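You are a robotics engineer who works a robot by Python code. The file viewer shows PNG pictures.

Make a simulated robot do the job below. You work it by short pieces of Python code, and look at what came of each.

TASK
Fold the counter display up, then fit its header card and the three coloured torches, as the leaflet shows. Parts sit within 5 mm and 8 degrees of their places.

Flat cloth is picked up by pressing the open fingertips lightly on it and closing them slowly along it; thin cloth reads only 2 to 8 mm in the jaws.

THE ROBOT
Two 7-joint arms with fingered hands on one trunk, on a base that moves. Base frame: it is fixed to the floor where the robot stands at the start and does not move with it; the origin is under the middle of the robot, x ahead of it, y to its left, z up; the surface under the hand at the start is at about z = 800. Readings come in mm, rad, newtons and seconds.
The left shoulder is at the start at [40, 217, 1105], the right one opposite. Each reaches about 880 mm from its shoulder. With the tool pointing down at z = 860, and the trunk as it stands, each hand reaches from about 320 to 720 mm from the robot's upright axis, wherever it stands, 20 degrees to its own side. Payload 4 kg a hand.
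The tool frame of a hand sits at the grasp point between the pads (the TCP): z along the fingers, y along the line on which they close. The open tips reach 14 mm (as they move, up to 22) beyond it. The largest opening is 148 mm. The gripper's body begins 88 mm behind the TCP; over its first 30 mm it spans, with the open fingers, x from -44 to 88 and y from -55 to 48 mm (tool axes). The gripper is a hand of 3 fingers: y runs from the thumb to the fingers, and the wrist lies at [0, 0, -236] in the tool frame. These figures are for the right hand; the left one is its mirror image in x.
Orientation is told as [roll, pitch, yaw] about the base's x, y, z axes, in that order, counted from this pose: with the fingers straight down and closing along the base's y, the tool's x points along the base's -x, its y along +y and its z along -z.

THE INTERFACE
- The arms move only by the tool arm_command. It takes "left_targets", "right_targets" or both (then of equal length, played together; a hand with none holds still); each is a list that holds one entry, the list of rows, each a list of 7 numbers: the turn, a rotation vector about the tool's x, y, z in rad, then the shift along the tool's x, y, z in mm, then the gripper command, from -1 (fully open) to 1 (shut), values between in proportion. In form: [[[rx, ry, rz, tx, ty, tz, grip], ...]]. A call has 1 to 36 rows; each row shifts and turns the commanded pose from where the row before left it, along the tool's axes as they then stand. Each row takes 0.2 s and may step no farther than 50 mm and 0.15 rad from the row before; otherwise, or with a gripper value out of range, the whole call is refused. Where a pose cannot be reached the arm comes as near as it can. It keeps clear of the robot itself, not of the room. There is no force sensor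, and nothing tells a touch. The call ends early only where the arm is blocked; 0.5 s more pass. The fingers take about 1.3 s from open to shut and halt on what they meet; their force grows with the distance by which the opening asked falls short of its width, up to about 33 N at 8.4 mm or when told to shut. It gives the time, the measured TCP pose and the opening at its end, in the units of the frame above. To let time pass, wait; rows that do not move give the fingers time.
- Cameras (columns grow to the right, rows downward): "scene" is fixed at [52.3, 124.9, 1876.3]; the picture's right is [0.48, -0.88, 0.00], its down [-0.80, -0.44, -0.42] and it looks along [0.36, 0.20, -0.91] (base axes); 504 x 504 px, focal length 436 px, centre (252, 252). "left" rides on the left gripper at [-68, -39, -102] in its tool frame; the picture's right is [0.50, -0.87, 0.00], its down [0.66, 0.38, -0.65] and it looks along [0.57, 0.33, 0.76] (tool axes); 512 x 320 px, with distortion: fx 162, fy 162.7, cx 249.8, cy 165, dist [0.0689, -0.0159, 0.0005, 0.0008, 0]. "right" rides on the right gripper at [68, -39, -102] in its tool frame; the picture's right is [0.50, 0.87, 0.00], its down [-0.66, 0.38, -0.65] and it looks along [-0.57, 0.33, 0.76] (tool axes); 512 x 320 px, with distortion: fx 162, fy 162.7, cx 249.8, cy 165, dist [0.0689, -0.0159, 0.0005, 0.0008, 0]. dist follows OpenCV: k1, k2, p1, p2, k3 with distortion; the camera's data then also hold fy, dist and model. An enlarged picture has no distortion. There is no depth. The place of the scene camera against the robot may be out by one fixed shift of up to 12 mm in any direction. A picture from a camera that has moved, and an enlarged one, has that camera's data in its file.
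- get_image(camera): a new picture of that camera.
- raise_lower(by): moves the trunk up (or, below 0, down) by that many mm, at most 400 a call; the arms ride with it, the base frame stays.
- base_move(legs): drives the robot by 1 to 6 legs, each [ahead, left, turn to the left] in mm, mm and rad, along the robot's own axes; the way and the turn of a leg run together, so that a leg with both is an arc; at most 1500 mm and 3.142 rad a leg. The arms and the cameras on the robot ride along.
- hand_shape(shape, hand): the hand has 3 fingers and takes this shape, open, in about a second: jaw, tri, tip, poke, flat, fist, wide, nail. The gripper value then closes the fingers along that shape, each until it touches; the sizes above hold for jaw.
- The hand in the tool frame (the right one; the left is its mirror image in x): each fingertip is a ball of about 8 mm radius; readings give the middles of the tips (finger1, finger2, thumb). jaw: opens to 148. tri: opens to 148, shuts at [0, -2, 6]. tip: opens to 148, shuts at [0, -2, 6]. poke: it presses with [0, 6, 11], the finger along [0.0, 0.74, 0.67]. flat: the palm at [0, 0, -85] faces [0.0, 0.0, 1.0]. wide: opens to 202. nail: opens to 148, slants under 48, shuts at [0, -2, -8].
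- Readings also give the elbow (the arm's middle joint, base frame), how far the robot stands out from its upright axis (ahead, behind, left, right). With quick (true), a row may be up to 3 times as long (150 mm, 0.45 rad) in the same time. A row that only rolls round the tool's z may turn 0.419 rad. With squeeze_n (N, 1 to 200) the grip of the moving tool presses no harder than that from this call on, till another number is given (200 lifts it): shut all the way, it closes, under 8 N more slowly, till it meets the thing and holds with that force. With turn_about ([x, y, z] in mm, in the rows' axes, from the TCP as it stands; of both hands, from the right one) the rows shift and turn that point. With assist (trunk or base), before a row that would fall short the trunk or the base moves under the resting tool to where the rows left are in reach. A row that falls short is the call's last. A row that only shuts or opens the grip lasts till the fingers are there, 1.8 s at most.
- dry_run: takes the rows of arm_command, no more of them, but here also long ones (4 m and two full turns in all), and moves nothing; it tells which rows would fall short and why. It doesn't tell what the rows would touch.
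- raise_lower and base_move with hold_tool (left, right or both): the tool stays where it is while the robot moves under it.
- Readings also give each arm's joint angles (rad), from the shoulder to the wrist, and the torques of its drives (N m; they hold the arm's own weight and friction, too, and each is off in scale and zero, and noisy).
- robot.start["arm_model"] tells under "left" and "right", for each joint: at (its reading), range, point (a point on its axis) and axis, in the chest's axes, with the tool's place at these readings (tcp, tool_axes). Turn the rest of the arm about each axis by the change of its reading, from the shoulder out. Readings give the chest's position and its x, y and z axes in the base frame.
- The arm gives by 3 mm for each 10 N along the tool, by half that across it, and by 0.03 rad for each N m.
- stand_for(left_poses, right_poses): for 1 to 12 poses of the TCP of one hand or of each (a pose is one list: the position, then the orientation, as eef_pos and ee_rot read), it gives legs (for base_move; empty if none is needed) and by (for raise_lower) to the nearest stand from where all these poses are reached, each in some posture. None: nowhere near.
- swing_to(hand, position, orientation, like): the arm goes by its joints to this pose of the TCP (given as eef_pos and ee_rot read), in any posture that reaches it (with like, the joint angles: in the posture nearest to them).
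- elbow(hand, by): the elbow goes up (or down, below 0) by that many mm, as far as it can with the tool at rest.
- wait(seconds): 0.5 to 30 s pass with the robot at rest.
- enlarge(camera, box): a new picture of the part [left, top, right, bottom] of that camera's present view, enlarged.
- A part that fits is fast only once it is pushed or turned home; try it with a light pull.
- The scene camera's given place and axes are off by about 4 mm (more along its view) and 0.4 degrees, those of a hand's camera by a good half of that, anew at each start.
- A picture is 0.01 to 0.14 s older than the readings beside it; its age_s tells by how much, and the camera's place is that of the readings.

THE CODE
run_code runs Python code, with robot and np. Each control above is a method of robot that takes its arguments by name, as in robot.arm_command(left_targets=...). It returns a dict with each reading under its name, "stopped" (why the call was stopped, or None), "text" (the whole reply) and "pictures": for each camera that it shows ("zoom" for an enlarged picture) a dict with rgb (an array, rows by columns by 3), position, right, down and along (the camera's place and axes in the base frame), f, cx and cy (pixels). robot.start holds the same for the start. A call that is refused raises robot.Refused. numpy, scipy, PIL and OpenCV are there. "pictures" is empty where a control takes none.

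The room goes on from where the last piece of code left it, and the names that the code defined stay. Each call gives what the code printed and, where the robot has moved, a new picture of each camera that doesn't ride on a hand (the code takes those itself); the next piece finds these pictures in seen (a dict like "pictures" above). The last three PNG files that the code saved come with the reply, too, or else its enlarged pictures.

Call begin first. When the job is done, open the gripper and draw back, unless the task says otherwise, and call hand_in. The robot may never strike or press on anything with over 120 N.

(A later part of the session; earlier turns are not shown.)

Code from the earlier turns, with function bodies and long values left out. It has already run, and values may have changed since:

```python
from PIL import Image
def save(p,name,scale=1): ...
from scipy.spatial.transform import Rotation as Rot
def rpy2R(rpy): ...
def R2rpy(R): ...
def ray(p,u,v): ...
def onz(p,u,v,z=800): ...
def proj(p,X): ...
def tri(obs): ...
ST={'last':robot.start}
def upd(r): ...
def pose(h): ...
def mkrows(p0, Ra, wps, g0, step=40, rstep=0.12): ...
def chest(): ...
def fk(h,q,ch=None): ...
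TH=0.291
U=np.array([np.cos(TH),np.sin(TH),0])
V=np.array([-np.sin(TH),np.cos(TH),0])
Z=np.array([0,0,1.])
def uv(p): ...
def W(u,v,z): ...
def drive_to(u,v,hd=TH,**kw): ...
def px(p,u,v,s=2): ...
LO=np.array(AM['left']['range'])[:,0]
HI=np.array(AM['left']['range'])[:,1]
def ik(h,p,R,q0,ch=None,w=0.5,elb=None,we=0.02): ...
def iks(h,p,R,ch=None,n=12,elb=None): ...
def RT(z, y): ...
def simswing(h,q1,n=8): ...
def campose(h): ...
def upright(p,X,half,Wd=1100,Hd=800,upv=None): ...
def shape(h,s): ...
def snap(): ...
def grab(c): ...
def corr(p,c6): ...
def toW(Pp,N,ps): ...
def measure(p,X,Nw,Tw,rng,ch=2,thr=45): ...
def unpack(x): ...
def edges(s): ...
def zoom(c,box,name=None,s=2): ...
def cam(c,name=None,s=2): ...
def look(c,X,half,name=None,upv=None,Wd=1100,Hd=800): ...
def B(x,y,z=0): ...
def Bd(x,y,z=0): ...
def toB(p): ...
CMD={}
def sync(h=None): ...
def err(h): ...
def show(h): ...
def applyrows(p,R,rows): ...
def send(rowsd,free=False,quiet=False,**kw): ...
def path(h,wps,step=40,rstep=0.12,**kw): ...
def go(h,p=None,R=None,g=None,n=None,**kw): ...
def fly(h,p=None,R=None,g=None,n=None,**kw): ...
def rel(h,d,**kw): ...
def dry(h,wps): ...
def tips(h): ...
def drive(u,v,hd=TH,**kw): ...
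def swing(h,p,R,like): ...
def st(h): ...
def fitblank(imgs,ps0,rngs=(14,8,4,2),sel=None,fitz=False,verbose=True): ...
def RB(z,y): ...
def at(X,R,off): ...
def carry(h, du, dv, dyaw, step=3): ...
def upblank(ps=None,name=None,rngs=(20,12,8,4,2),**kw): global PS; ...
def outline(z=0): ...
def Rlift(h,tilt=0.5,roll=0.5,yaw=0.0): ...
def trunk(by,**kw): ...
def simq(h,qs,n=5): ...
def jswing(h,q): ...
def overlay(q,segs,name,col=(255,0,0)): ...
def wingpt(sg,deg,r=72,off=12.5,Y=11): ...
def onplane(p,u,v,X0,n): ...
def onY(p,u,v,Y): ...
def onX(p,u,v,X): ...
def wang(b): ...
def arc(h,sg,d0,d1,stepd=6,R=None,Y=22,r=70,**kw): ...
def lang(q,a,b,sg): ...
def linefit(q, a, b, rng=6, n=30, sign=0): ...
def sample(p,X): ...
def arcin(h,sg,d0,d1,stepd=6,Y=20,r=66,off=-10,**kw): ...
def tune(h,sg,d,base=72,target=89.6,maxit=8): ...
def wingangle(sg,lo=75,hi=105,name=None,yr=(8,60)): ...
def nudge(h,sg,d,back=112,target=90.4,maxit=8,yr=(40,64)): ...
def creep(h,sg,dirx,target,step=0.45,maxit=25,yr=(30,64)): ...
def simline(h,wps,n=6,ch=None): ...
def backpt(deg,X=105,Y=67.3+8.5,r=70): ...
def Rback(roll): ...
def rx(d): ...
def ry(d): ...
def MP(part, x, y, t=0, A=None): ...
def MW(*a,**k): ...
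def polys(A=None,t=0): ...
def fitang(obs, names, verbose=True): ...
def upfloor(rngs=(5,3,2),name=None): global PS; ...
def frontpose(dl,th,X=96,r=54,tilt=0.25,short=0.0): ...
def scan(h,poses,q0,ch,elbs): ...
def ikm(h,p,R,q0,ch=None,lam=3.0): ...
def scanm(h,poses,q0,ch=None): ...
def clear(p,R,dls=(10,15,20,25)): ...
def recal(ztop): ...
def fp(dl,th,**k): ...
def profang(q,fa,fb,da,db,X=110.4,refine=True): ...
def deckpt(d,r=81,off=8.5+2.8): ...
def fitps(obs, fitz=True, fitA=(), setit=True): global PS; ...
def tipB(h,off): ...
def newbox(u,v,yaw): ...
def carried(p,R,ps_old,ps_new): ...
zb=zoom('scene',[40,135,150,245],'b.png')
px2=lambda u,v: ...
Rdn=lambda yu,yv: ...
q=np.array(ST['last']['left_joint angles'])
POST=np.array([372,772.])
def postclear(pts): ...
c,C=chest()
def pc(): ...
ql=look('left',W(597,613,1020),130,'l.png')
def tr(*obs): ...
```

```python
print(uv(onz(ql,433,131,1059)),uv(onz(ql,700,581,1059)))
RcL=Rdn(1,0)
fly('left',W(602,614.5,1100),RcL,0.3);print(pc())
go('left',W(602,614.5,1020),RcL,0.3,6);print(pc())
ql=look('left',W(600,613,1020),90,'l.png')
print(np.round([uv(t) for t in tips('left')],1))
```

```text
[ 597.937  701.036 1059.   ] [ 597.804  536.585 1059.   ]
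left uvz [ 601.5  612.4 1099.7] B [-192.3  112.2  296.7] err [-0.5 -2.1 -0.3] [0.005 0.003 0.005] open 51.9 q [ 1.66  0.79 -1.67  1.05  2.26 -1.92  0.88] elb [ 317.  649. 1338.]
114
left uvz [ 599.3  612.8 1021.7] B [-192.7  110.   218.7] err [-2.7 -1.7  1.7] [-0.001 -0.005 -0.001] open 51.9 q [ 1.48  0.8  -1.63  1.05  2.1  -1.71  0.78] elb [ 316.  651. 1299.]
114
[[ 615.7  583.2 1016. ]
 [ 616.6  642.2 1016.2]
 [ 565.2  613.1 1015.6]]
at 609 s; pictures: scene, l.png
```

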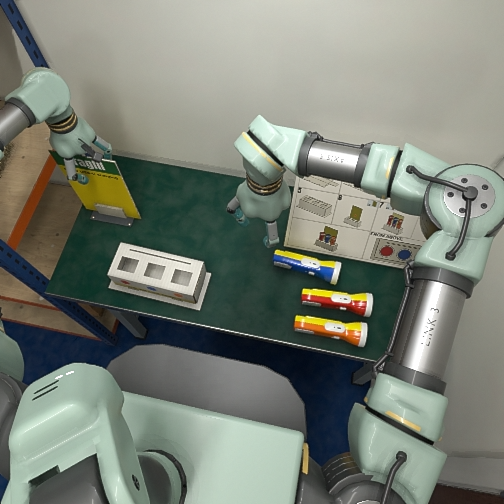

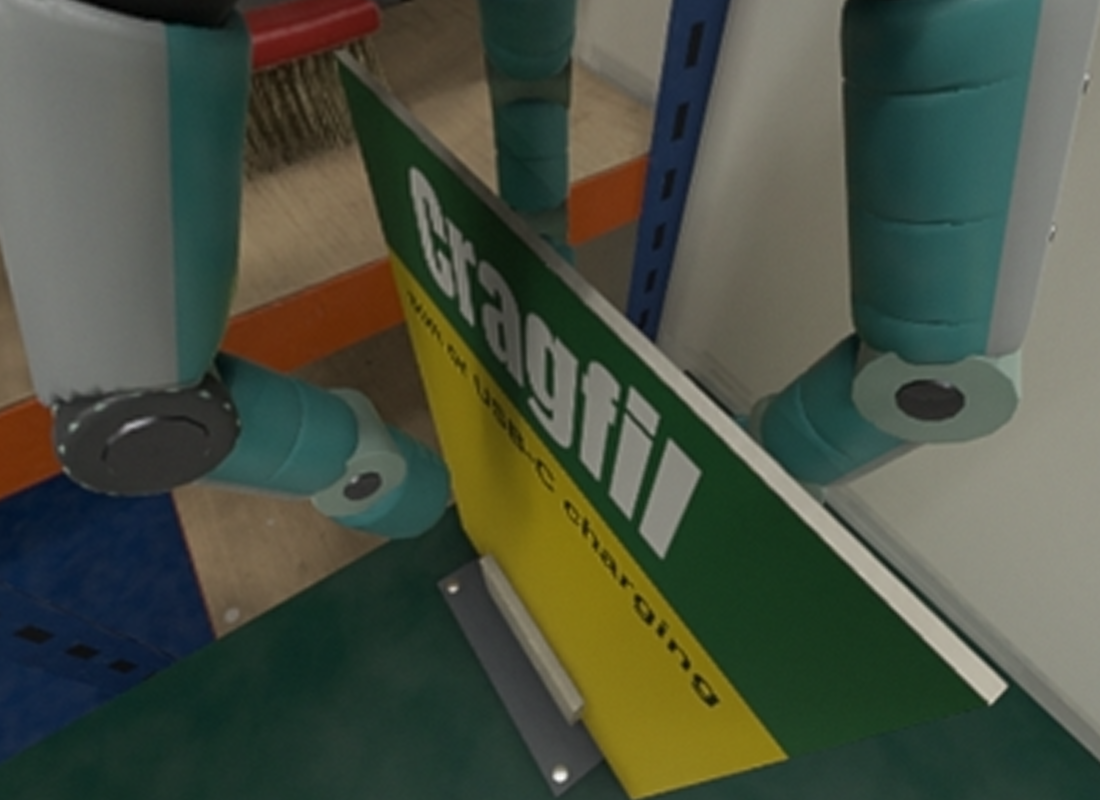

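```python
for nm,a_,b_ in [('TRf',(991,704),(685,251)),('TRb',(1008,687),(690,241)),('TLf',(336,57),(75,143))]:
    X_,e_=tr((ql,a_),(zb,px2(*b_)));print(nm,np.round(uv(X_),1),e_,uv(onz(ql,*a_,1060)))
def settle(h,p,R=None,it=2,g=None,tol=0.7):
    # bring the measured pose to p,R in free air by correcting the command
    for i in range(it):
        pm,Rm=pose(h);pc_,Rc=CMD[h];d=np.array(p)-pm
        dR=np.zeros(3) if R is None else Rot.from_matrix(R@Rm.T).as_rotvec()
        if np.linalg.norm(d)<tol and np.linalg.norm(dR)<0.004: break
        go(h,pc_+d*0.9,Rot.from_rotvec(dR*0.8).as_matrix()@Rc,g,2,quiet=True)
    pm,Rm=pose(h);print('settled',np.round(uv(pm)-uv(p),1),None if R is None else np.round(Rot.from_matrix(Rm@R.T).as_rotvec(),3))
settle('left',W(601.5,615,1020),RcL)
go('left',None,None,1,6,squeeze_n=15)
go('left',None,None,1,3)
st('left')
ql=look('left',W(600,613,960),110,'l.png')
```

```text
TRf [ 598.1  533.7 1061.3] [0.1, 0.1] [ 598.802  533.391 1060.   ]
TRb [ 601.2  533.6 1061. ] [0.2, 0.2] [ 601.644  533.302 1060.   ]
TLf [ 595.1  690.9 1065.9] [0.3, 0.3] [ 598.646  705.031 1060.   ]
settled [-0.1 -0.4  0.2] [-0.001 -0.004 -0.001]
left uvz [ 601.   614.6 1020. ] B [-194.5  111.7  217. ] err [-2.4 -0.9  2.1] [ 0.    -0.001 -0.002] open 11.0 q [ 1.48  0.79 -1.63  1.03  2.1  -1.71  0.76] elb [ 319.  652. 1296.]
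left uvz [ 601.1  614.6 1020. ] B [-194.5  111.8  217. ] err [-2.3 -1.   2.1] [ 0.    -0.003 -0.002] open 11.0 q [ 1.48  0.79 -1.63  1.03  2.1  -1.71  0.76] elb [ 319.  652. 1296.]
left err [-2.266 -0.962  2.07 ] [ 0.    -0.003 -0.002] tipz [213.1, 213.7, 212.7] [[-6.8, 3.1, 3.9], [5.6, 3.9, 3.3], [0.1, -9.9, 4.3]] [18.95, 0.89, 4.58, 0.38, -0.1, 0.15, -0.02]
at 614 s; pictures: scene, l.png
```

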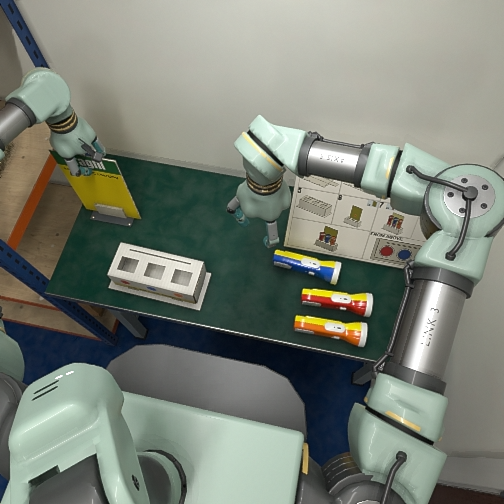

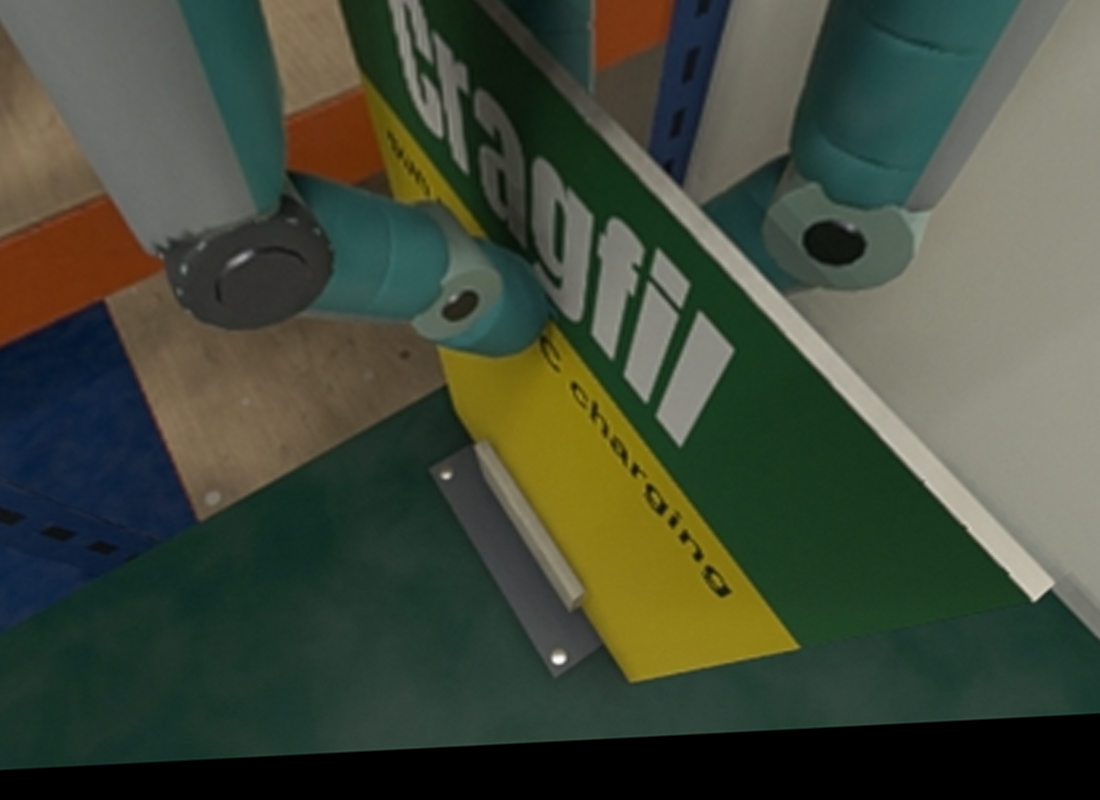

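```python
p=CMD['left'][0]
go('left',p+Z*20+U*0.3,None,None,4)
go('left',p+Z*75+U*1.2,None,None,6);print(pc())
go('left',p+Z*115+U*1.2,None,None,3);print(pc())
ql=look('left',W(600,613,1000),130,'l.png')
zb2=zoom('scene',[0,70,180,250],'b.png')
```

```text
left uvz [ 601.3  615.3 1039.9] B [-195.3  111.9  236.9] err [-2.3 -0.2  2. ] [ 0.    -0.003 -0.002] open 10.8 q [ 1.51  0.8  -1.62  1.04  2.13 -1.76  0.79] elb [ 319.  652. 1307.]
left uvz [ 603.2  614.3 1094.5] B [-194.3  113.9  291.5] err [-1.4 -1.3  1.6] [-0.002 -0.004  0.001] open 10.8 q [ 1.61  0.8  -1.62  1.05  2.21 -1.89  0.85] elb [ 323.  653. 1332.]
113
left uvz [ 602.7  614.7 1134. ] B [-194.7  113.4  331. ] err [-1.9 -0.8  1.1] [-0.001 -0.004 -0.002] open 10.8 q [ 1.69  0.79 -1.63  1.03  2.28 -1.99  0.89] elb [ 320.  651. 1355.]
114
at 618 s; pictures: scene, l.png, b.png
```

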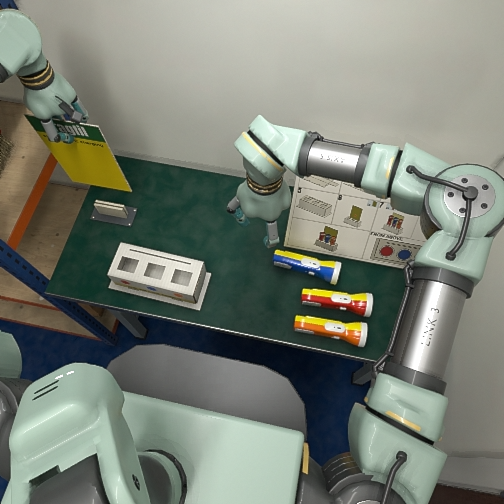

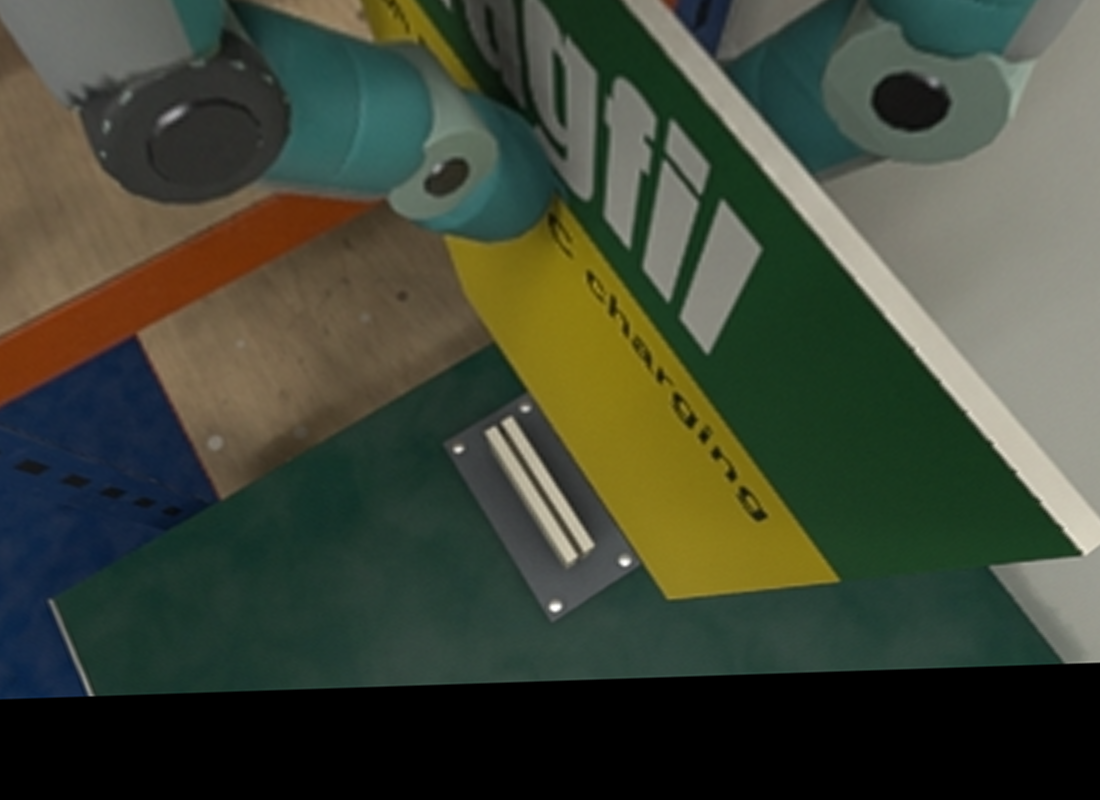

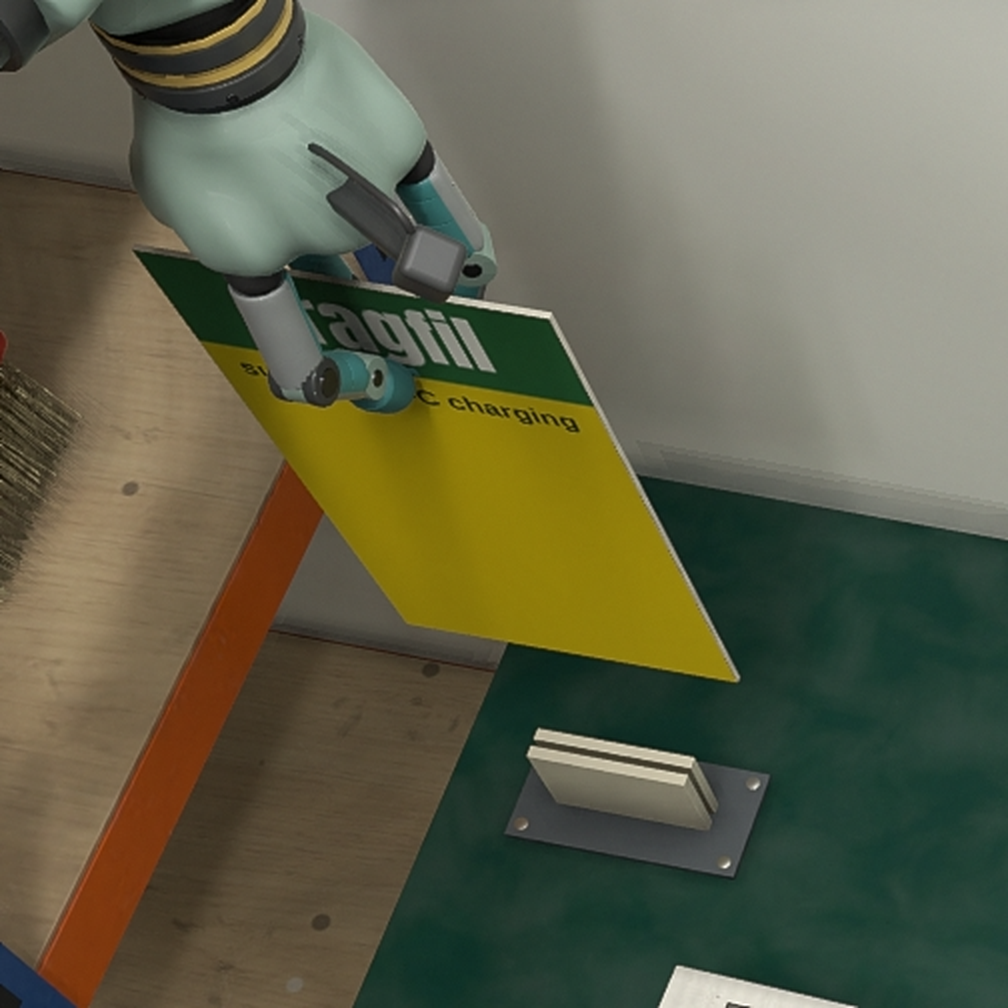

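```python
p,R=pose('left')
CC={}
for nm,a_,b_ in [('BR',(667,600),(737,682)),('BL',(466,298),(407,623)),('TR',(1084,555),(551,321))]:
    X_,e_=tr((ql,a_),(zb2,px2(*b_)));CC[nm]=R.T@(X_-p);print(nm,np.round(uv(X_),1),e_,np.round(CC[nm],1))
print(np.linalg.norm(CC['BR']-CC['BL']),np.linalg.norm(CC['BR']-CC['TR']))
def obspose(h,campos,zdir,side):
    # hand pose whose camera stands at campos; the camera is offset from the tool axis toward `side`
    z_=np.array(zdir,float);z_/=np.linalg.norm(z_);s_=np.array(side,float);s_=s_-z_*(s_@z_);s_/=np.linalg.norm(s_)
    o=np.array([68 if h=='right' else -68,-39.]);a=np.arctan2(o[1],o[0]);t_=np.cross(z_,s_)
    x_=np.cos(a)*s_-np.sin(a)*t_;y_=np.cross(z_,x_);R_=np.stack([x_,y_,z_],1)
    return np.array(campos)-R_@np.r_[o,-102],R_
qr0=np.array(ST['last']['right_joint angles'])
for side in (Bd(0,1,0),Bd(0,-1,0),Bd(1,0,-1)):
  for zd in (Bd(-0.8,0,-0.6),Bd(-0.55,0,-0.8)):
    po,Ro=obspose('right',B(290,-15,190),zd,side)
    print(np.round(toB(po)),np.round([Ro[:,1]@U,Ro[:,1]@V,Ro[2,1]],2));simline('right',[(po,Ro)],n=10)
```

```text
BR [608.6 535.8 919.3] [1.2, 1.2] [-78.3   4.9 214.9]
BL [605.9 691.7 925.4] [0.1, 0.1] [ 77.6   2.  208.3]
TR [ 600.9  535.3 1175.5] [0.4, 0.4] [-79.5  -1.5 -41.2]
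156.05823212799297 256.2317547959517
[208. -93. 129.] [-0.52 -0.5  -0.69]
[ 0.88  0.67 -1.52  1.96 -2.05  0.62 -0.06] res 0.0 elb [ 279. -225. 1130.]
[232. -93. 106.] [-0.53 -0.69 -0.49]
[ 1.04  0.6  -1.66  2.   -2.34  0.95  0.18] res 0.0 elb [ 317. -204. 1162.]
[208.  63. 129.] [0.52 0.5  0.69]
[ 1.49  0.31 -2.39  1.33 -2.62 -0.52 -1.53] res 0.0 elb [ 395. -115. 1275.]
[232.  63. 106.] [0.53 0.69 0.49]
[ 1.55  0.32 -2.31  1.56 -1.57  0.28 -2.99] res 28.4 elb [ 397. -117. 1295.]
[161. -15. 192.] [-0.85  0.34  0.4 ]
[ 0.99  0.51 -1.35  1.77 -1.91  0.85  1.36] res 0.0 elb [ 325. -173. 1145.]
[168. -15. 150.] [-0.85  0.45  0.28]
[ 1.07  0.4  -1.44  1.72 -2.19  1.16  1.5 ] res 0.0 elb [ 352. -135. 1162.]
at 618 s; pictures: none, as the robot has not moved
```

```python
fly('right',W(470,120,1100),Rdn(0,-1),0.6)
go('left',W(535,385,1140),RcL,None,12);print(pc())
drive(-60,240);print(pc())
po,Ro=obspose('right',B(300,-15,190),Bd(-0.65,0,-0.75),Bd(0,1,0))
simline('right',[(po,Ro)],n=10);print(np.round(uv(po)))
print(dry('right',[(po,Ro,0.8)]))
```

```text
right uvz [ 469.2  119.3 1101.3] B [306.    1.4 298.3] err [-0.8 -0.7  1.3] [0.003 0.002 0.005] open 35.9 q [ 1.82  0.41 -1.86  1.83 -1.87  1.58 -0.68] elb [ 379. -138. 1402.]
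left uvz [ 534.   384.6 1141.9] B [ 38.2  54.7 338.9] err [-1.  -0.4  1.9] [-0.002 -0.005  0.001] open 10.8 q [ 1.79  0.62 -1.74  1.64  2.32 -1.83  1.57] elb [ 348.  600. 1389.]
175
base [-54.504 238.359   0.   ] 0.288 None [591.0, 276.0, 475.0, 403.0]
150
[ 1.05  0.71 -1.6   1.83 -1.91  0.78 -0.23] res 0.0 elb [ 247. -195. 1175.]
[378. 196. 916.]
every row is in reach
at 624 s; pictures: scene
```

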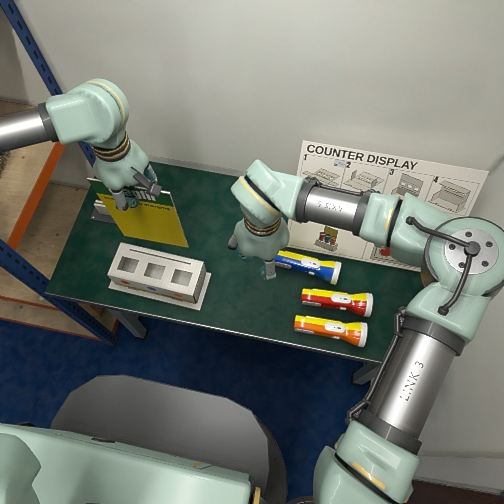

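```python
drive(-60,280);print(pc())
def blend(h,p1,R1,ks,g=None,lim=-232):
    p0_,Ra=CMD[h];rv=Rot.from_matrix(Ra.T@R1).as_rotvec()
    for k in ks:
        fly(h,p0_+(p1-p0_)*k,Ra@Rot.from_rotvec(rv*k).as_matrix(),g)
        if h=='right' and uv(ST['last']['right_elbow'])[1]<lim: raise RuntimeError('elbow near wall')
        if h=='left' and pc()<85: raise RuntimeError('near post')
blend('right',po,Ro,(0.35,0.7,1.0),0.8)
qr=look('right',B(0,-15,85),90,'r.png')
ql=look('left',B(0,-35,70),100,'l.png')
```

```text
base [-60.47  278.039   0.   ] 0.296 None [588.0, 276.0, 481.0, 398.0]
116
right uvz [ 400.8  201.7 1037.8] B [226.7 -70.5 234.8] err [ 2.8 -2.7  0.8] [ 0.003  0.    -0.003] open 15.1 q [ 1.58  0.59 -1.78  1.88 -1.89  1.35 -0.5 ] elb [ 297. -112. 1324.]
right uvz [386.4 197.7 970.6] B [231.3 -84.7 167.6] err [-0.7 -2.3 -1.2] [0.001 0.    0.001] open 15.1 q [ 1.31  0.73 -1.68  1.89 -1.89  1.06 -0.38] elb [ 265. -158. 1249.]
right uvz [377.1 194.4 915.9] B [235.  -93.8 112.9] err [-0.5 -1.8 -0. ] [ 0.003  0.001 -0.001] open 15.1 q [ 1.04  0.81 -1.58  1.81 -1.76  0.79 -0.42] elb [ 216. -180. 1187.]
at 630 s; pictures: scene, r.png, l.png
```

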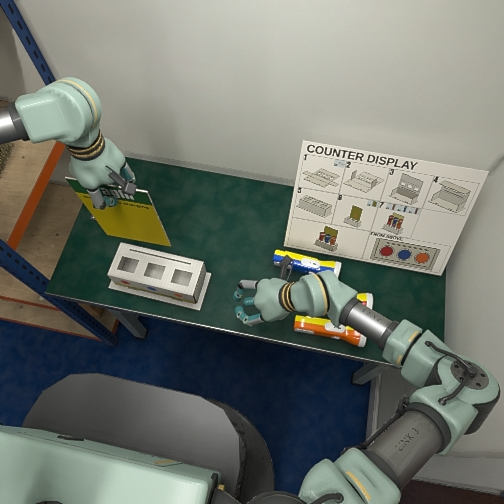

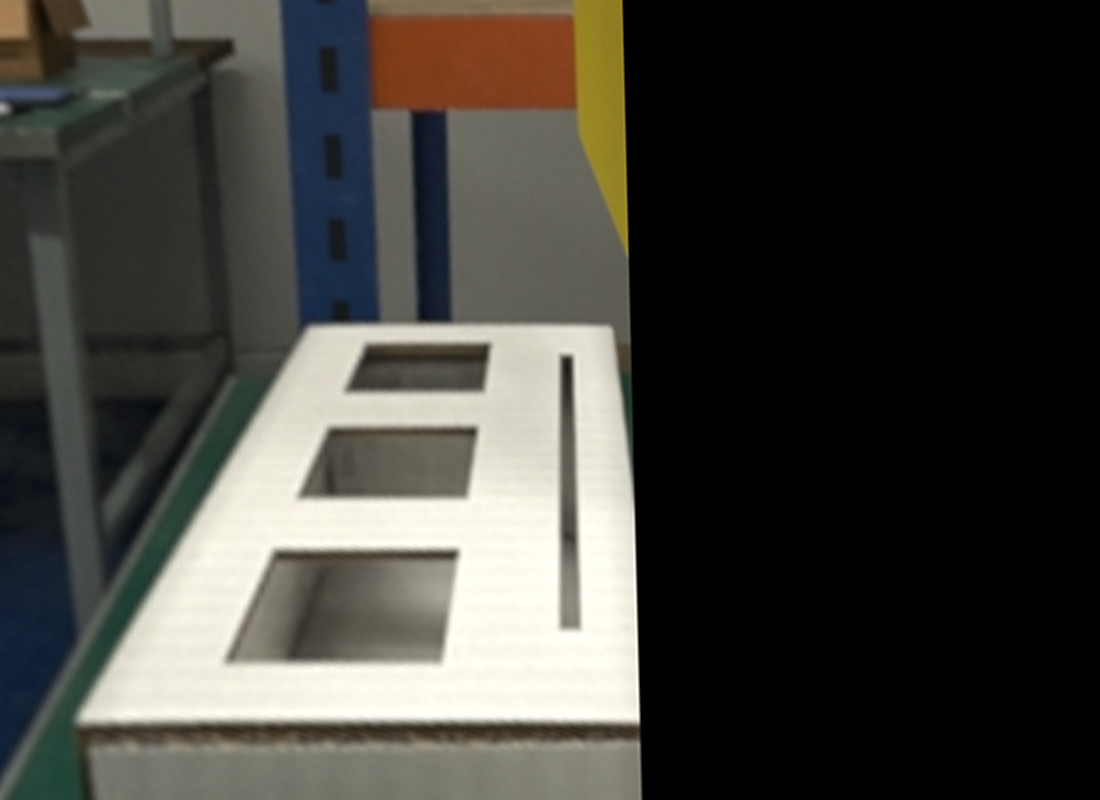

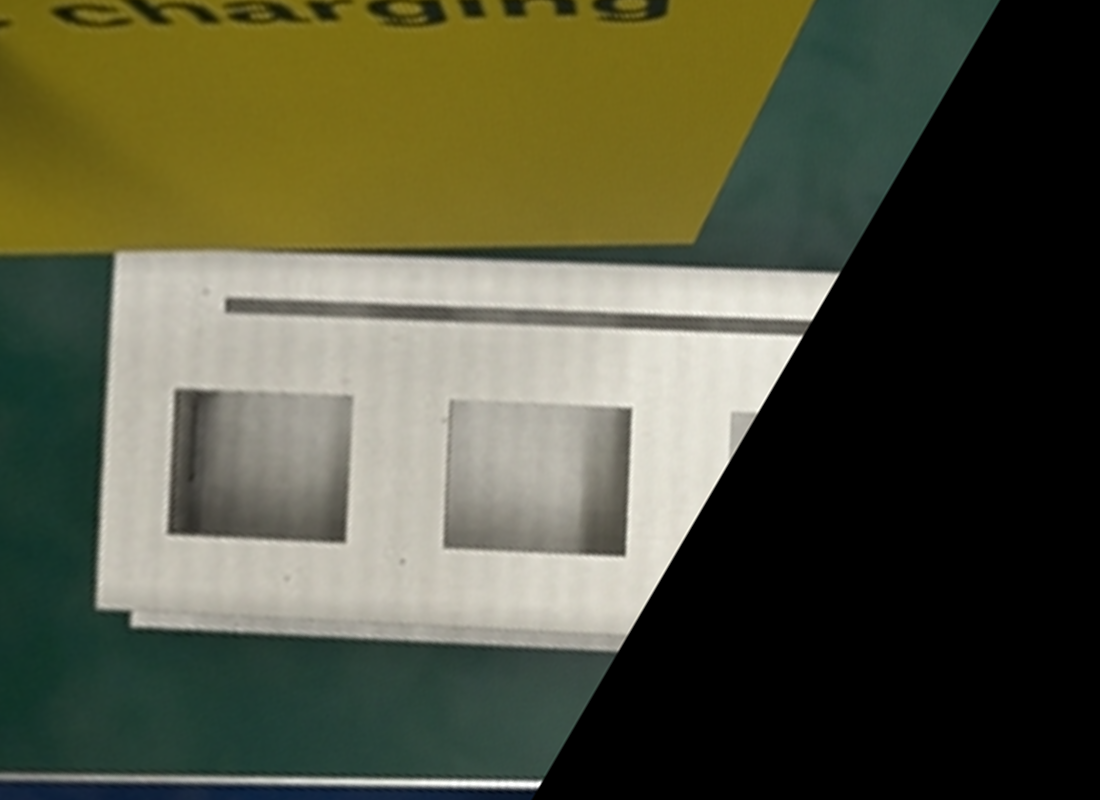

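```python
po,Ro=obspose('right',B(290,-15,175),Bd(-0.7,0.17,-0.7),Bd(0.15,1,0))
fly('right',po,Ro,0.8)
zs=upfloor()
# card frame in the tool: bottom-centre (mid-plane) offset and axes
CB=np.array([-0.3,3.5+1.5,213.5])
Rk=RB((0,0,-1),(0,1,0))
Rk=Rk@Rot.from_rotvec([0.025,0,0]).as_matrix()
print(np.round(Rk@(CB-np.array([0,-2.5,4])),1))
go('left',at(B(0,-14.65,92),Rk,CB),Rk,None,5)
settle('left',at(B(0,-14.65,92),Rk,CB),Rk)
qr=look('right',B(0,-15,85),90,'r.png')
ql=look('left',B(0,-35,70),100,'l.png')
zs=look('scene',B(0,-30,100),150,'s.png')
```

```text
right uvz [397.  224.6 904. ] B [203.9 -75.2 101. ] err [-0.7 -0.1  0.6] [ 0.001 -0.001  0.002] open 15.1 q [ 0.93  0.76 -1.52  1.83 -2.06  0.62 -0.02] elb [ 209. -169. 1157.]
blank [481.  425.2 803. ] yaw-TH -0.0431 n 27 med 0.1
floor vs before [-0.1 -0.   0. ] 0.0002
[   2.3    0.3 -209.6]
left uvz [ 467.7  421.8 1108. ] B [  3.9 -13.2 305. ] err [ 1.  -4.2 -0.6] [-0.001 -0.003 -0.001] open 10.8 q [ 1.73  0.51 -1.74  1.6   2.27 -1.78  1.58] elb [ 307.  649. 1367.]
settled [ 0.1  0.4 -0.1] [-0.    -0.002 -0.001]
at 635 s; pictures: scene, r.png, l.png, s.png
```

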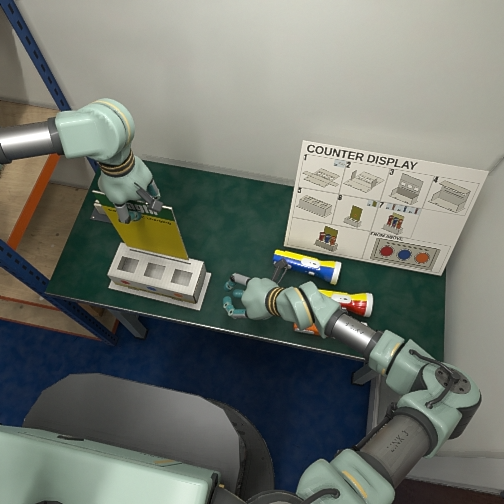

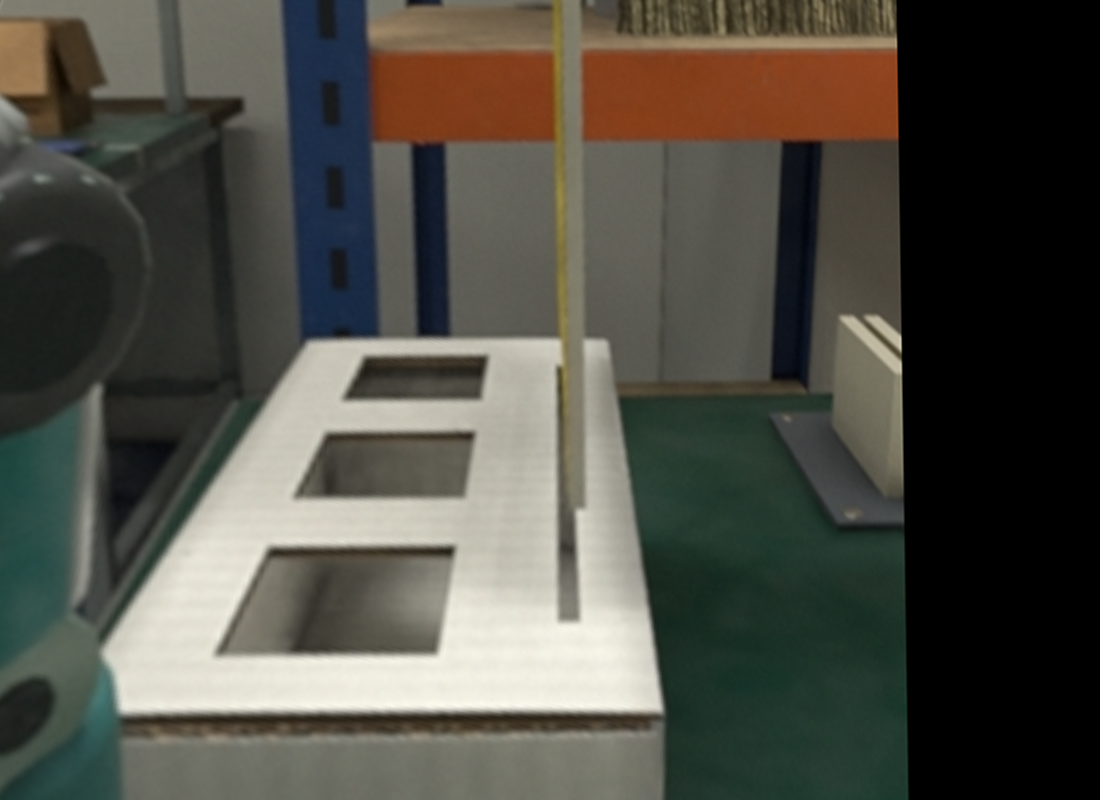

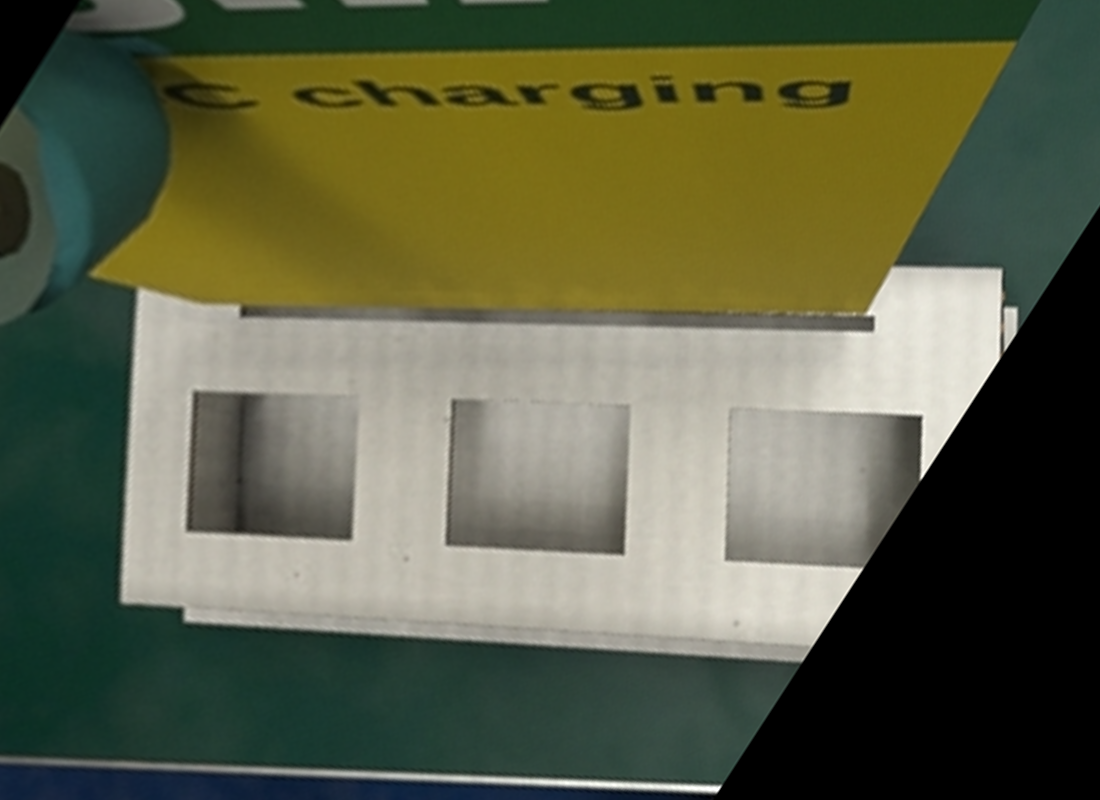

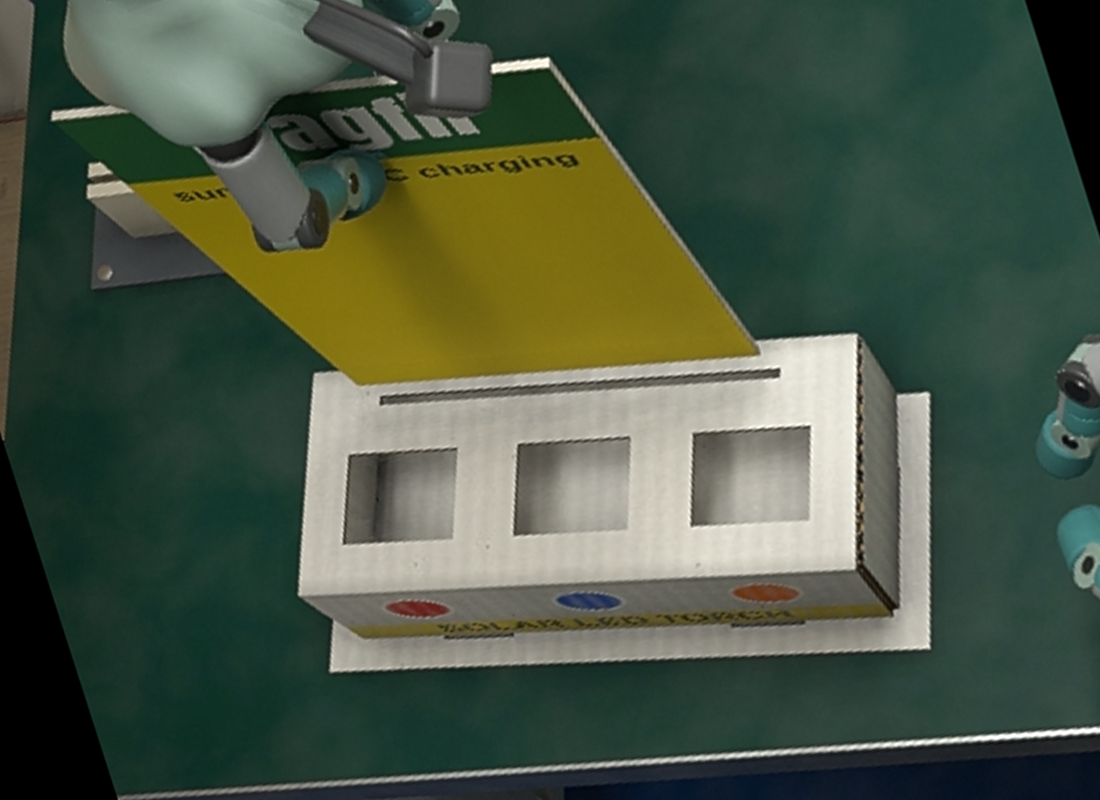

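```python
def reltri(ref,obs):
    # obs: (q, ref pixel, pixel); returns the point's offset from ref in box axes
    L=[]
    for q_,rp,pp_ in obs:
        d_=proj(q_,ref)[0]-np.array(rp); L.append((q_,np.array(pp_)+d_))
    X_,e_=tr(*L); return np.round(toB(X_)-toB(ref),1),e_
SRF=MW('deck',81.5,84,-2.8);SLF=MW('deck',-81.5,84,-2.8)
print(toB(SRF))
print('BR',reltri(SRF,[(qr,(559,621),(570,508)),(ql,(874,331),(869,314)),(zs,(780,377),(757,355))]))
print('BL',reltri(SLF,[(ql,(240,317),(197,302)),(zs,(380,405),(358,386))]))
for q_,a_,b_ in((qr,(559,621),SRF),(ql,(874,331),SRF),(zs,(780,377),SRF),(ql,(240,317),SLF),(zs,(380,405),SLF)): print(np.round(proj(q_,b_)[0]-a_,1))
```

```text
[ 81.5   -16.861  68.899]
BR (array([-3.1,  1.9, 19.9]), [0.3, 0.7, 0.8])
BL (array([-2.2,  1.3, 20.2]), [0.7, 0.7])
[-21.2   9.3]
[12.3  4.8]
[1.6 2.3]
[7.1 3.3]
[-0.9  1.8]
at 635 s; pictures: none, as the robot has not moved
```

```python
def about(h,pt,rv,d=np.zeros(3),n=3,**kw):
    p_,R_=CMD[h];Q=Rot.from_rotvec(rv).as_matrix()
    return go(h,pt+Q@(p_-pt)+d,Q@R_,None,n,**kw)
BRw=SRF+Bd(-3.1,1.9,19.9)
p,R=pose('left');CBR=R.T@(BRw-p);print(CBR)
about('left',BRw,Bd(0,1,0)*0.035,Bd(0.6,-1.5,-16.5),n=5)
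p,R=pose('left');print('pred',np.round(toB(p+R@CBR)-toB(SRF),1))
def views():
    global qr,ql,zs
    qr=look('right',B(80,-15,72),22,Wd=550,Hd=500)
    ql=look('left',B(70,-15,70),22,Wd=550,Hd=500)
    ql2=look('left',B(0,-15,70),95,Wd=1100,Hd=300)
    Image.fromarray(np.vstack([np.hstack([qr['rgb'],ql['rgb']]),ql2['rgb']])).save('v.png')
views()
```

```text
[-78.923   4.394 216.736]
left uvz [ 464.2  416.6 1094.9] B [  9.2 -16.5 291.9] err [ 1.6 -4.9 -0.6] [-0.    -0.001 -0.002] open 10.8 q [ 1.72  0.49 -1.77  1.62  2.24 -1.77  1.61] elb [ 312.  644. 1367.]
pred [ 0.1 -0.1  4. ]
at 637 s; pictures: scene, v.png
```

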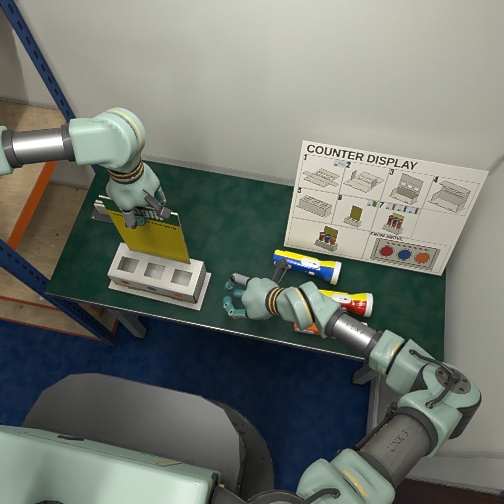

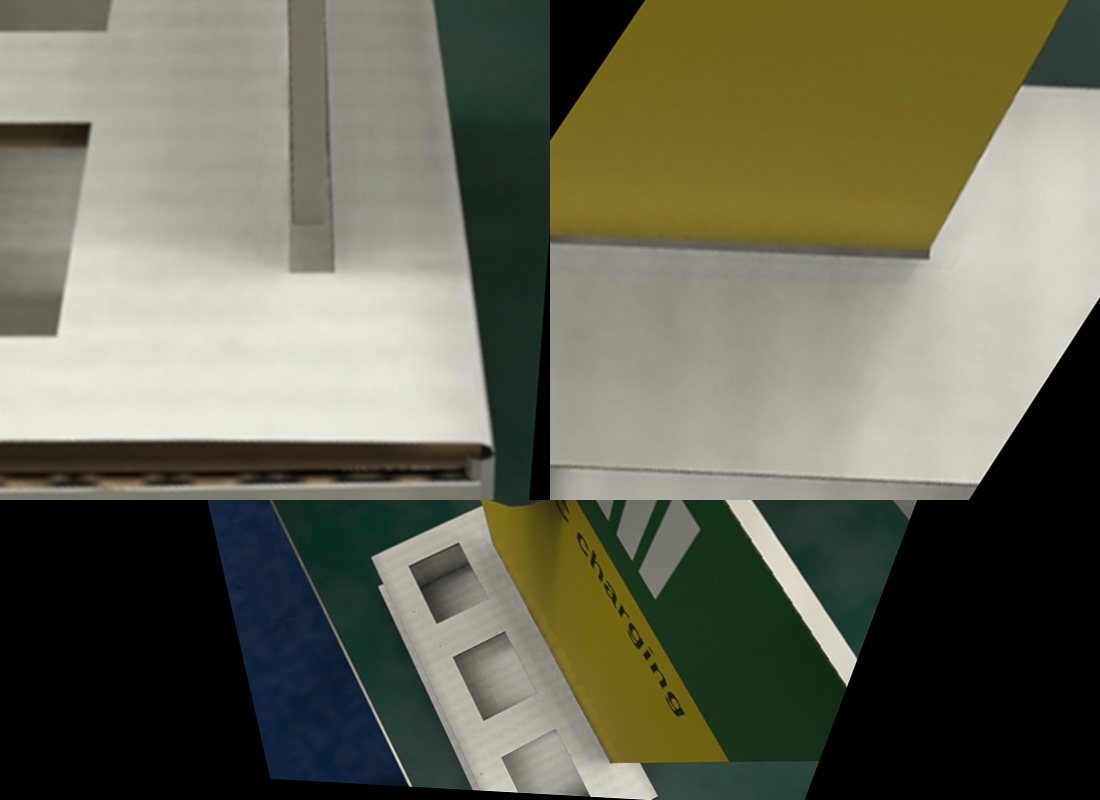

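```python
def views():
    global qr,ql,zs
    qr=look('right',B(80,-15,72),22,Wd=550,Hd=500)
    ql=look('left',B(70,-15,70),22,Wd=550,Hd=500,upv=Bd(0,1,0))
    ql2=look('left',B(0,-15,70),95,Wd=1100,Hd=300,upv=Bd(0,1,0))
    Image.fromarray(np.vstack([np.hstack([qr['rgb'],ql['rgb']]),ql2['rgb']])).save('v.png')
    p,R=pose('left');print('pred',np.round(toB(p+R@CBR)-toB(SRF),1))
rel('left',Bd(-2.5,0,-2));views()
```

```text
left uvz [ 465.5  420.4 1092.9] B [  5.4 -15.3 289.9] err [ 2.8 -3.6 -0.6] [ 0.002 -0.003 -0.002] open 10.8 q [ 1.71  0.5  -1.77  1.62  2.23 -1.77  1.61] elb [ 310.  644. 1367.]
pred [-4.2  1.5  1.8]
at 637 s; pictures: scene, v.png
```

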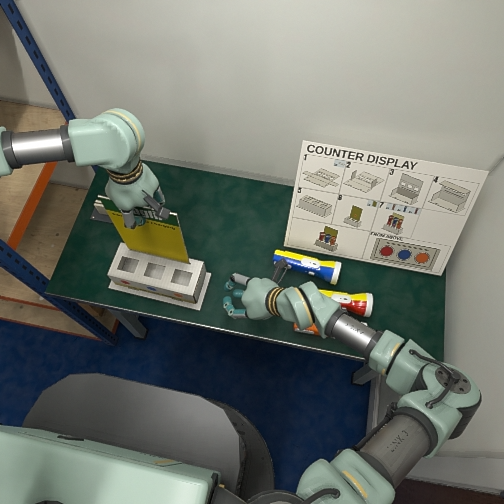

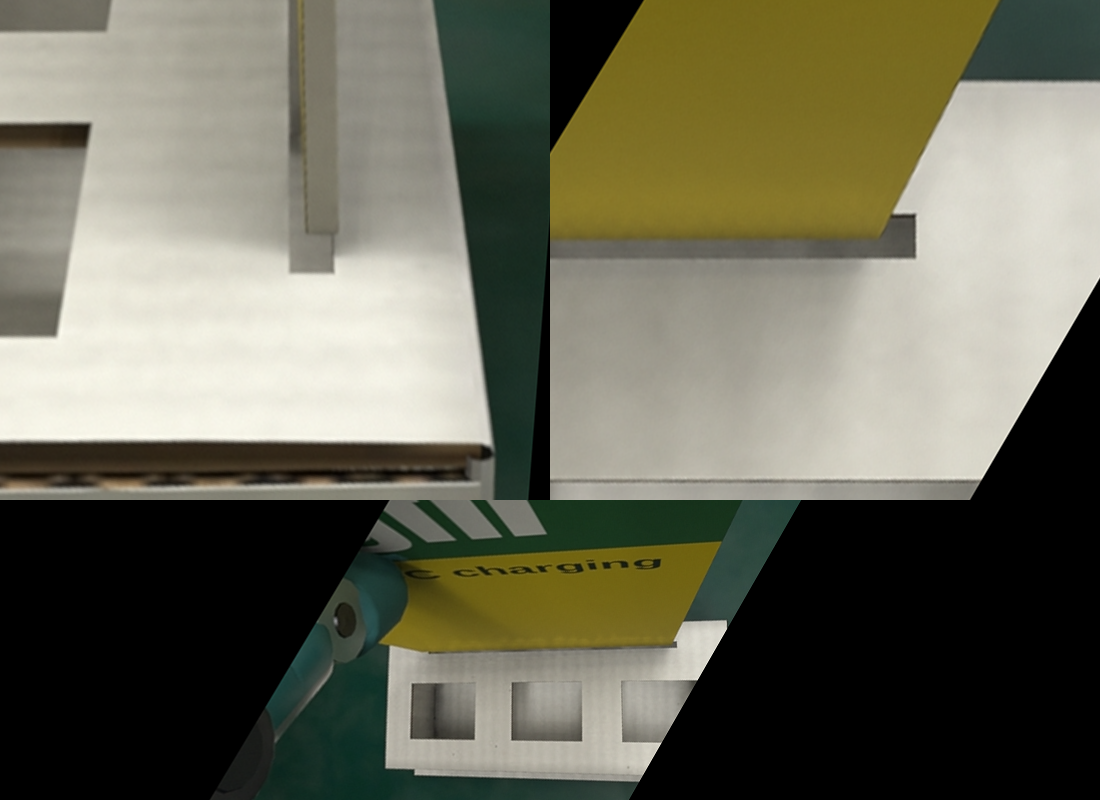

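```python
rel('left',Bd(0,-0.9,-0.5));views()
```

```text
left uvz [ 464.   420.  1092.8] B [  5.9 -16.8 289.8] err [ 2.3 -4.  -0.2] [ 0.002 -0.003 -0.002] open 10.8 q [ 1.71  0.5  -1.77  1.62  2.23 -1.77  1.61] elb [ 311.  644. 1365.]
pred [-3.7  0.1  1.7]
at 638 s; pictures: scene, v.png
```

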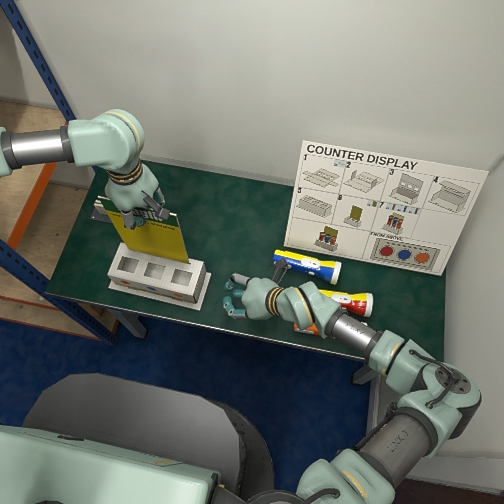

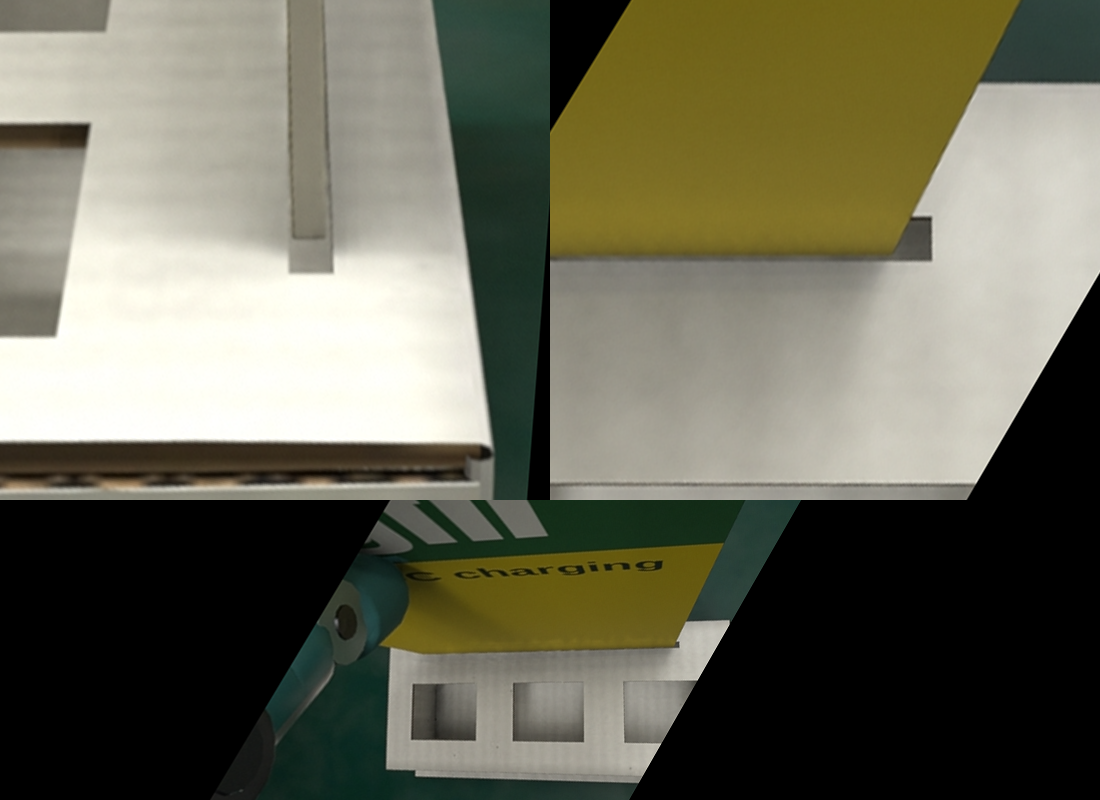

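```python
rel('left',Bd(0.6,0.15,-4.5));views();st('left')
```

```text
left uvz [ 464.2  421.1 1089.3] B [  4.8 -16.6 286.3] err [ 2.4 -2.3  0.8] [ 0.002 -0.003 -0.002] open 10.8 q [ 1.7   0.5  -1.77  1.62  2.22 -1.76  1.61] elb [ 312.  648. 1363.]
pred [-4.8  0.2 -1.8]
left err [ 2.351 -2.342  0.762] [ 0.002 -0.003 -0.002] tipz [282.8, 283.1, 282.2] [[-4.6, 4.2, 3.3], [5.6, 3.9, 3.3], [0.1, -9.9, 4.3]] [18.18, 0.27, 5.19, -0.31, -0.12, 0.06, 0.0]
at 639 s; pictures: scene, v.png
```

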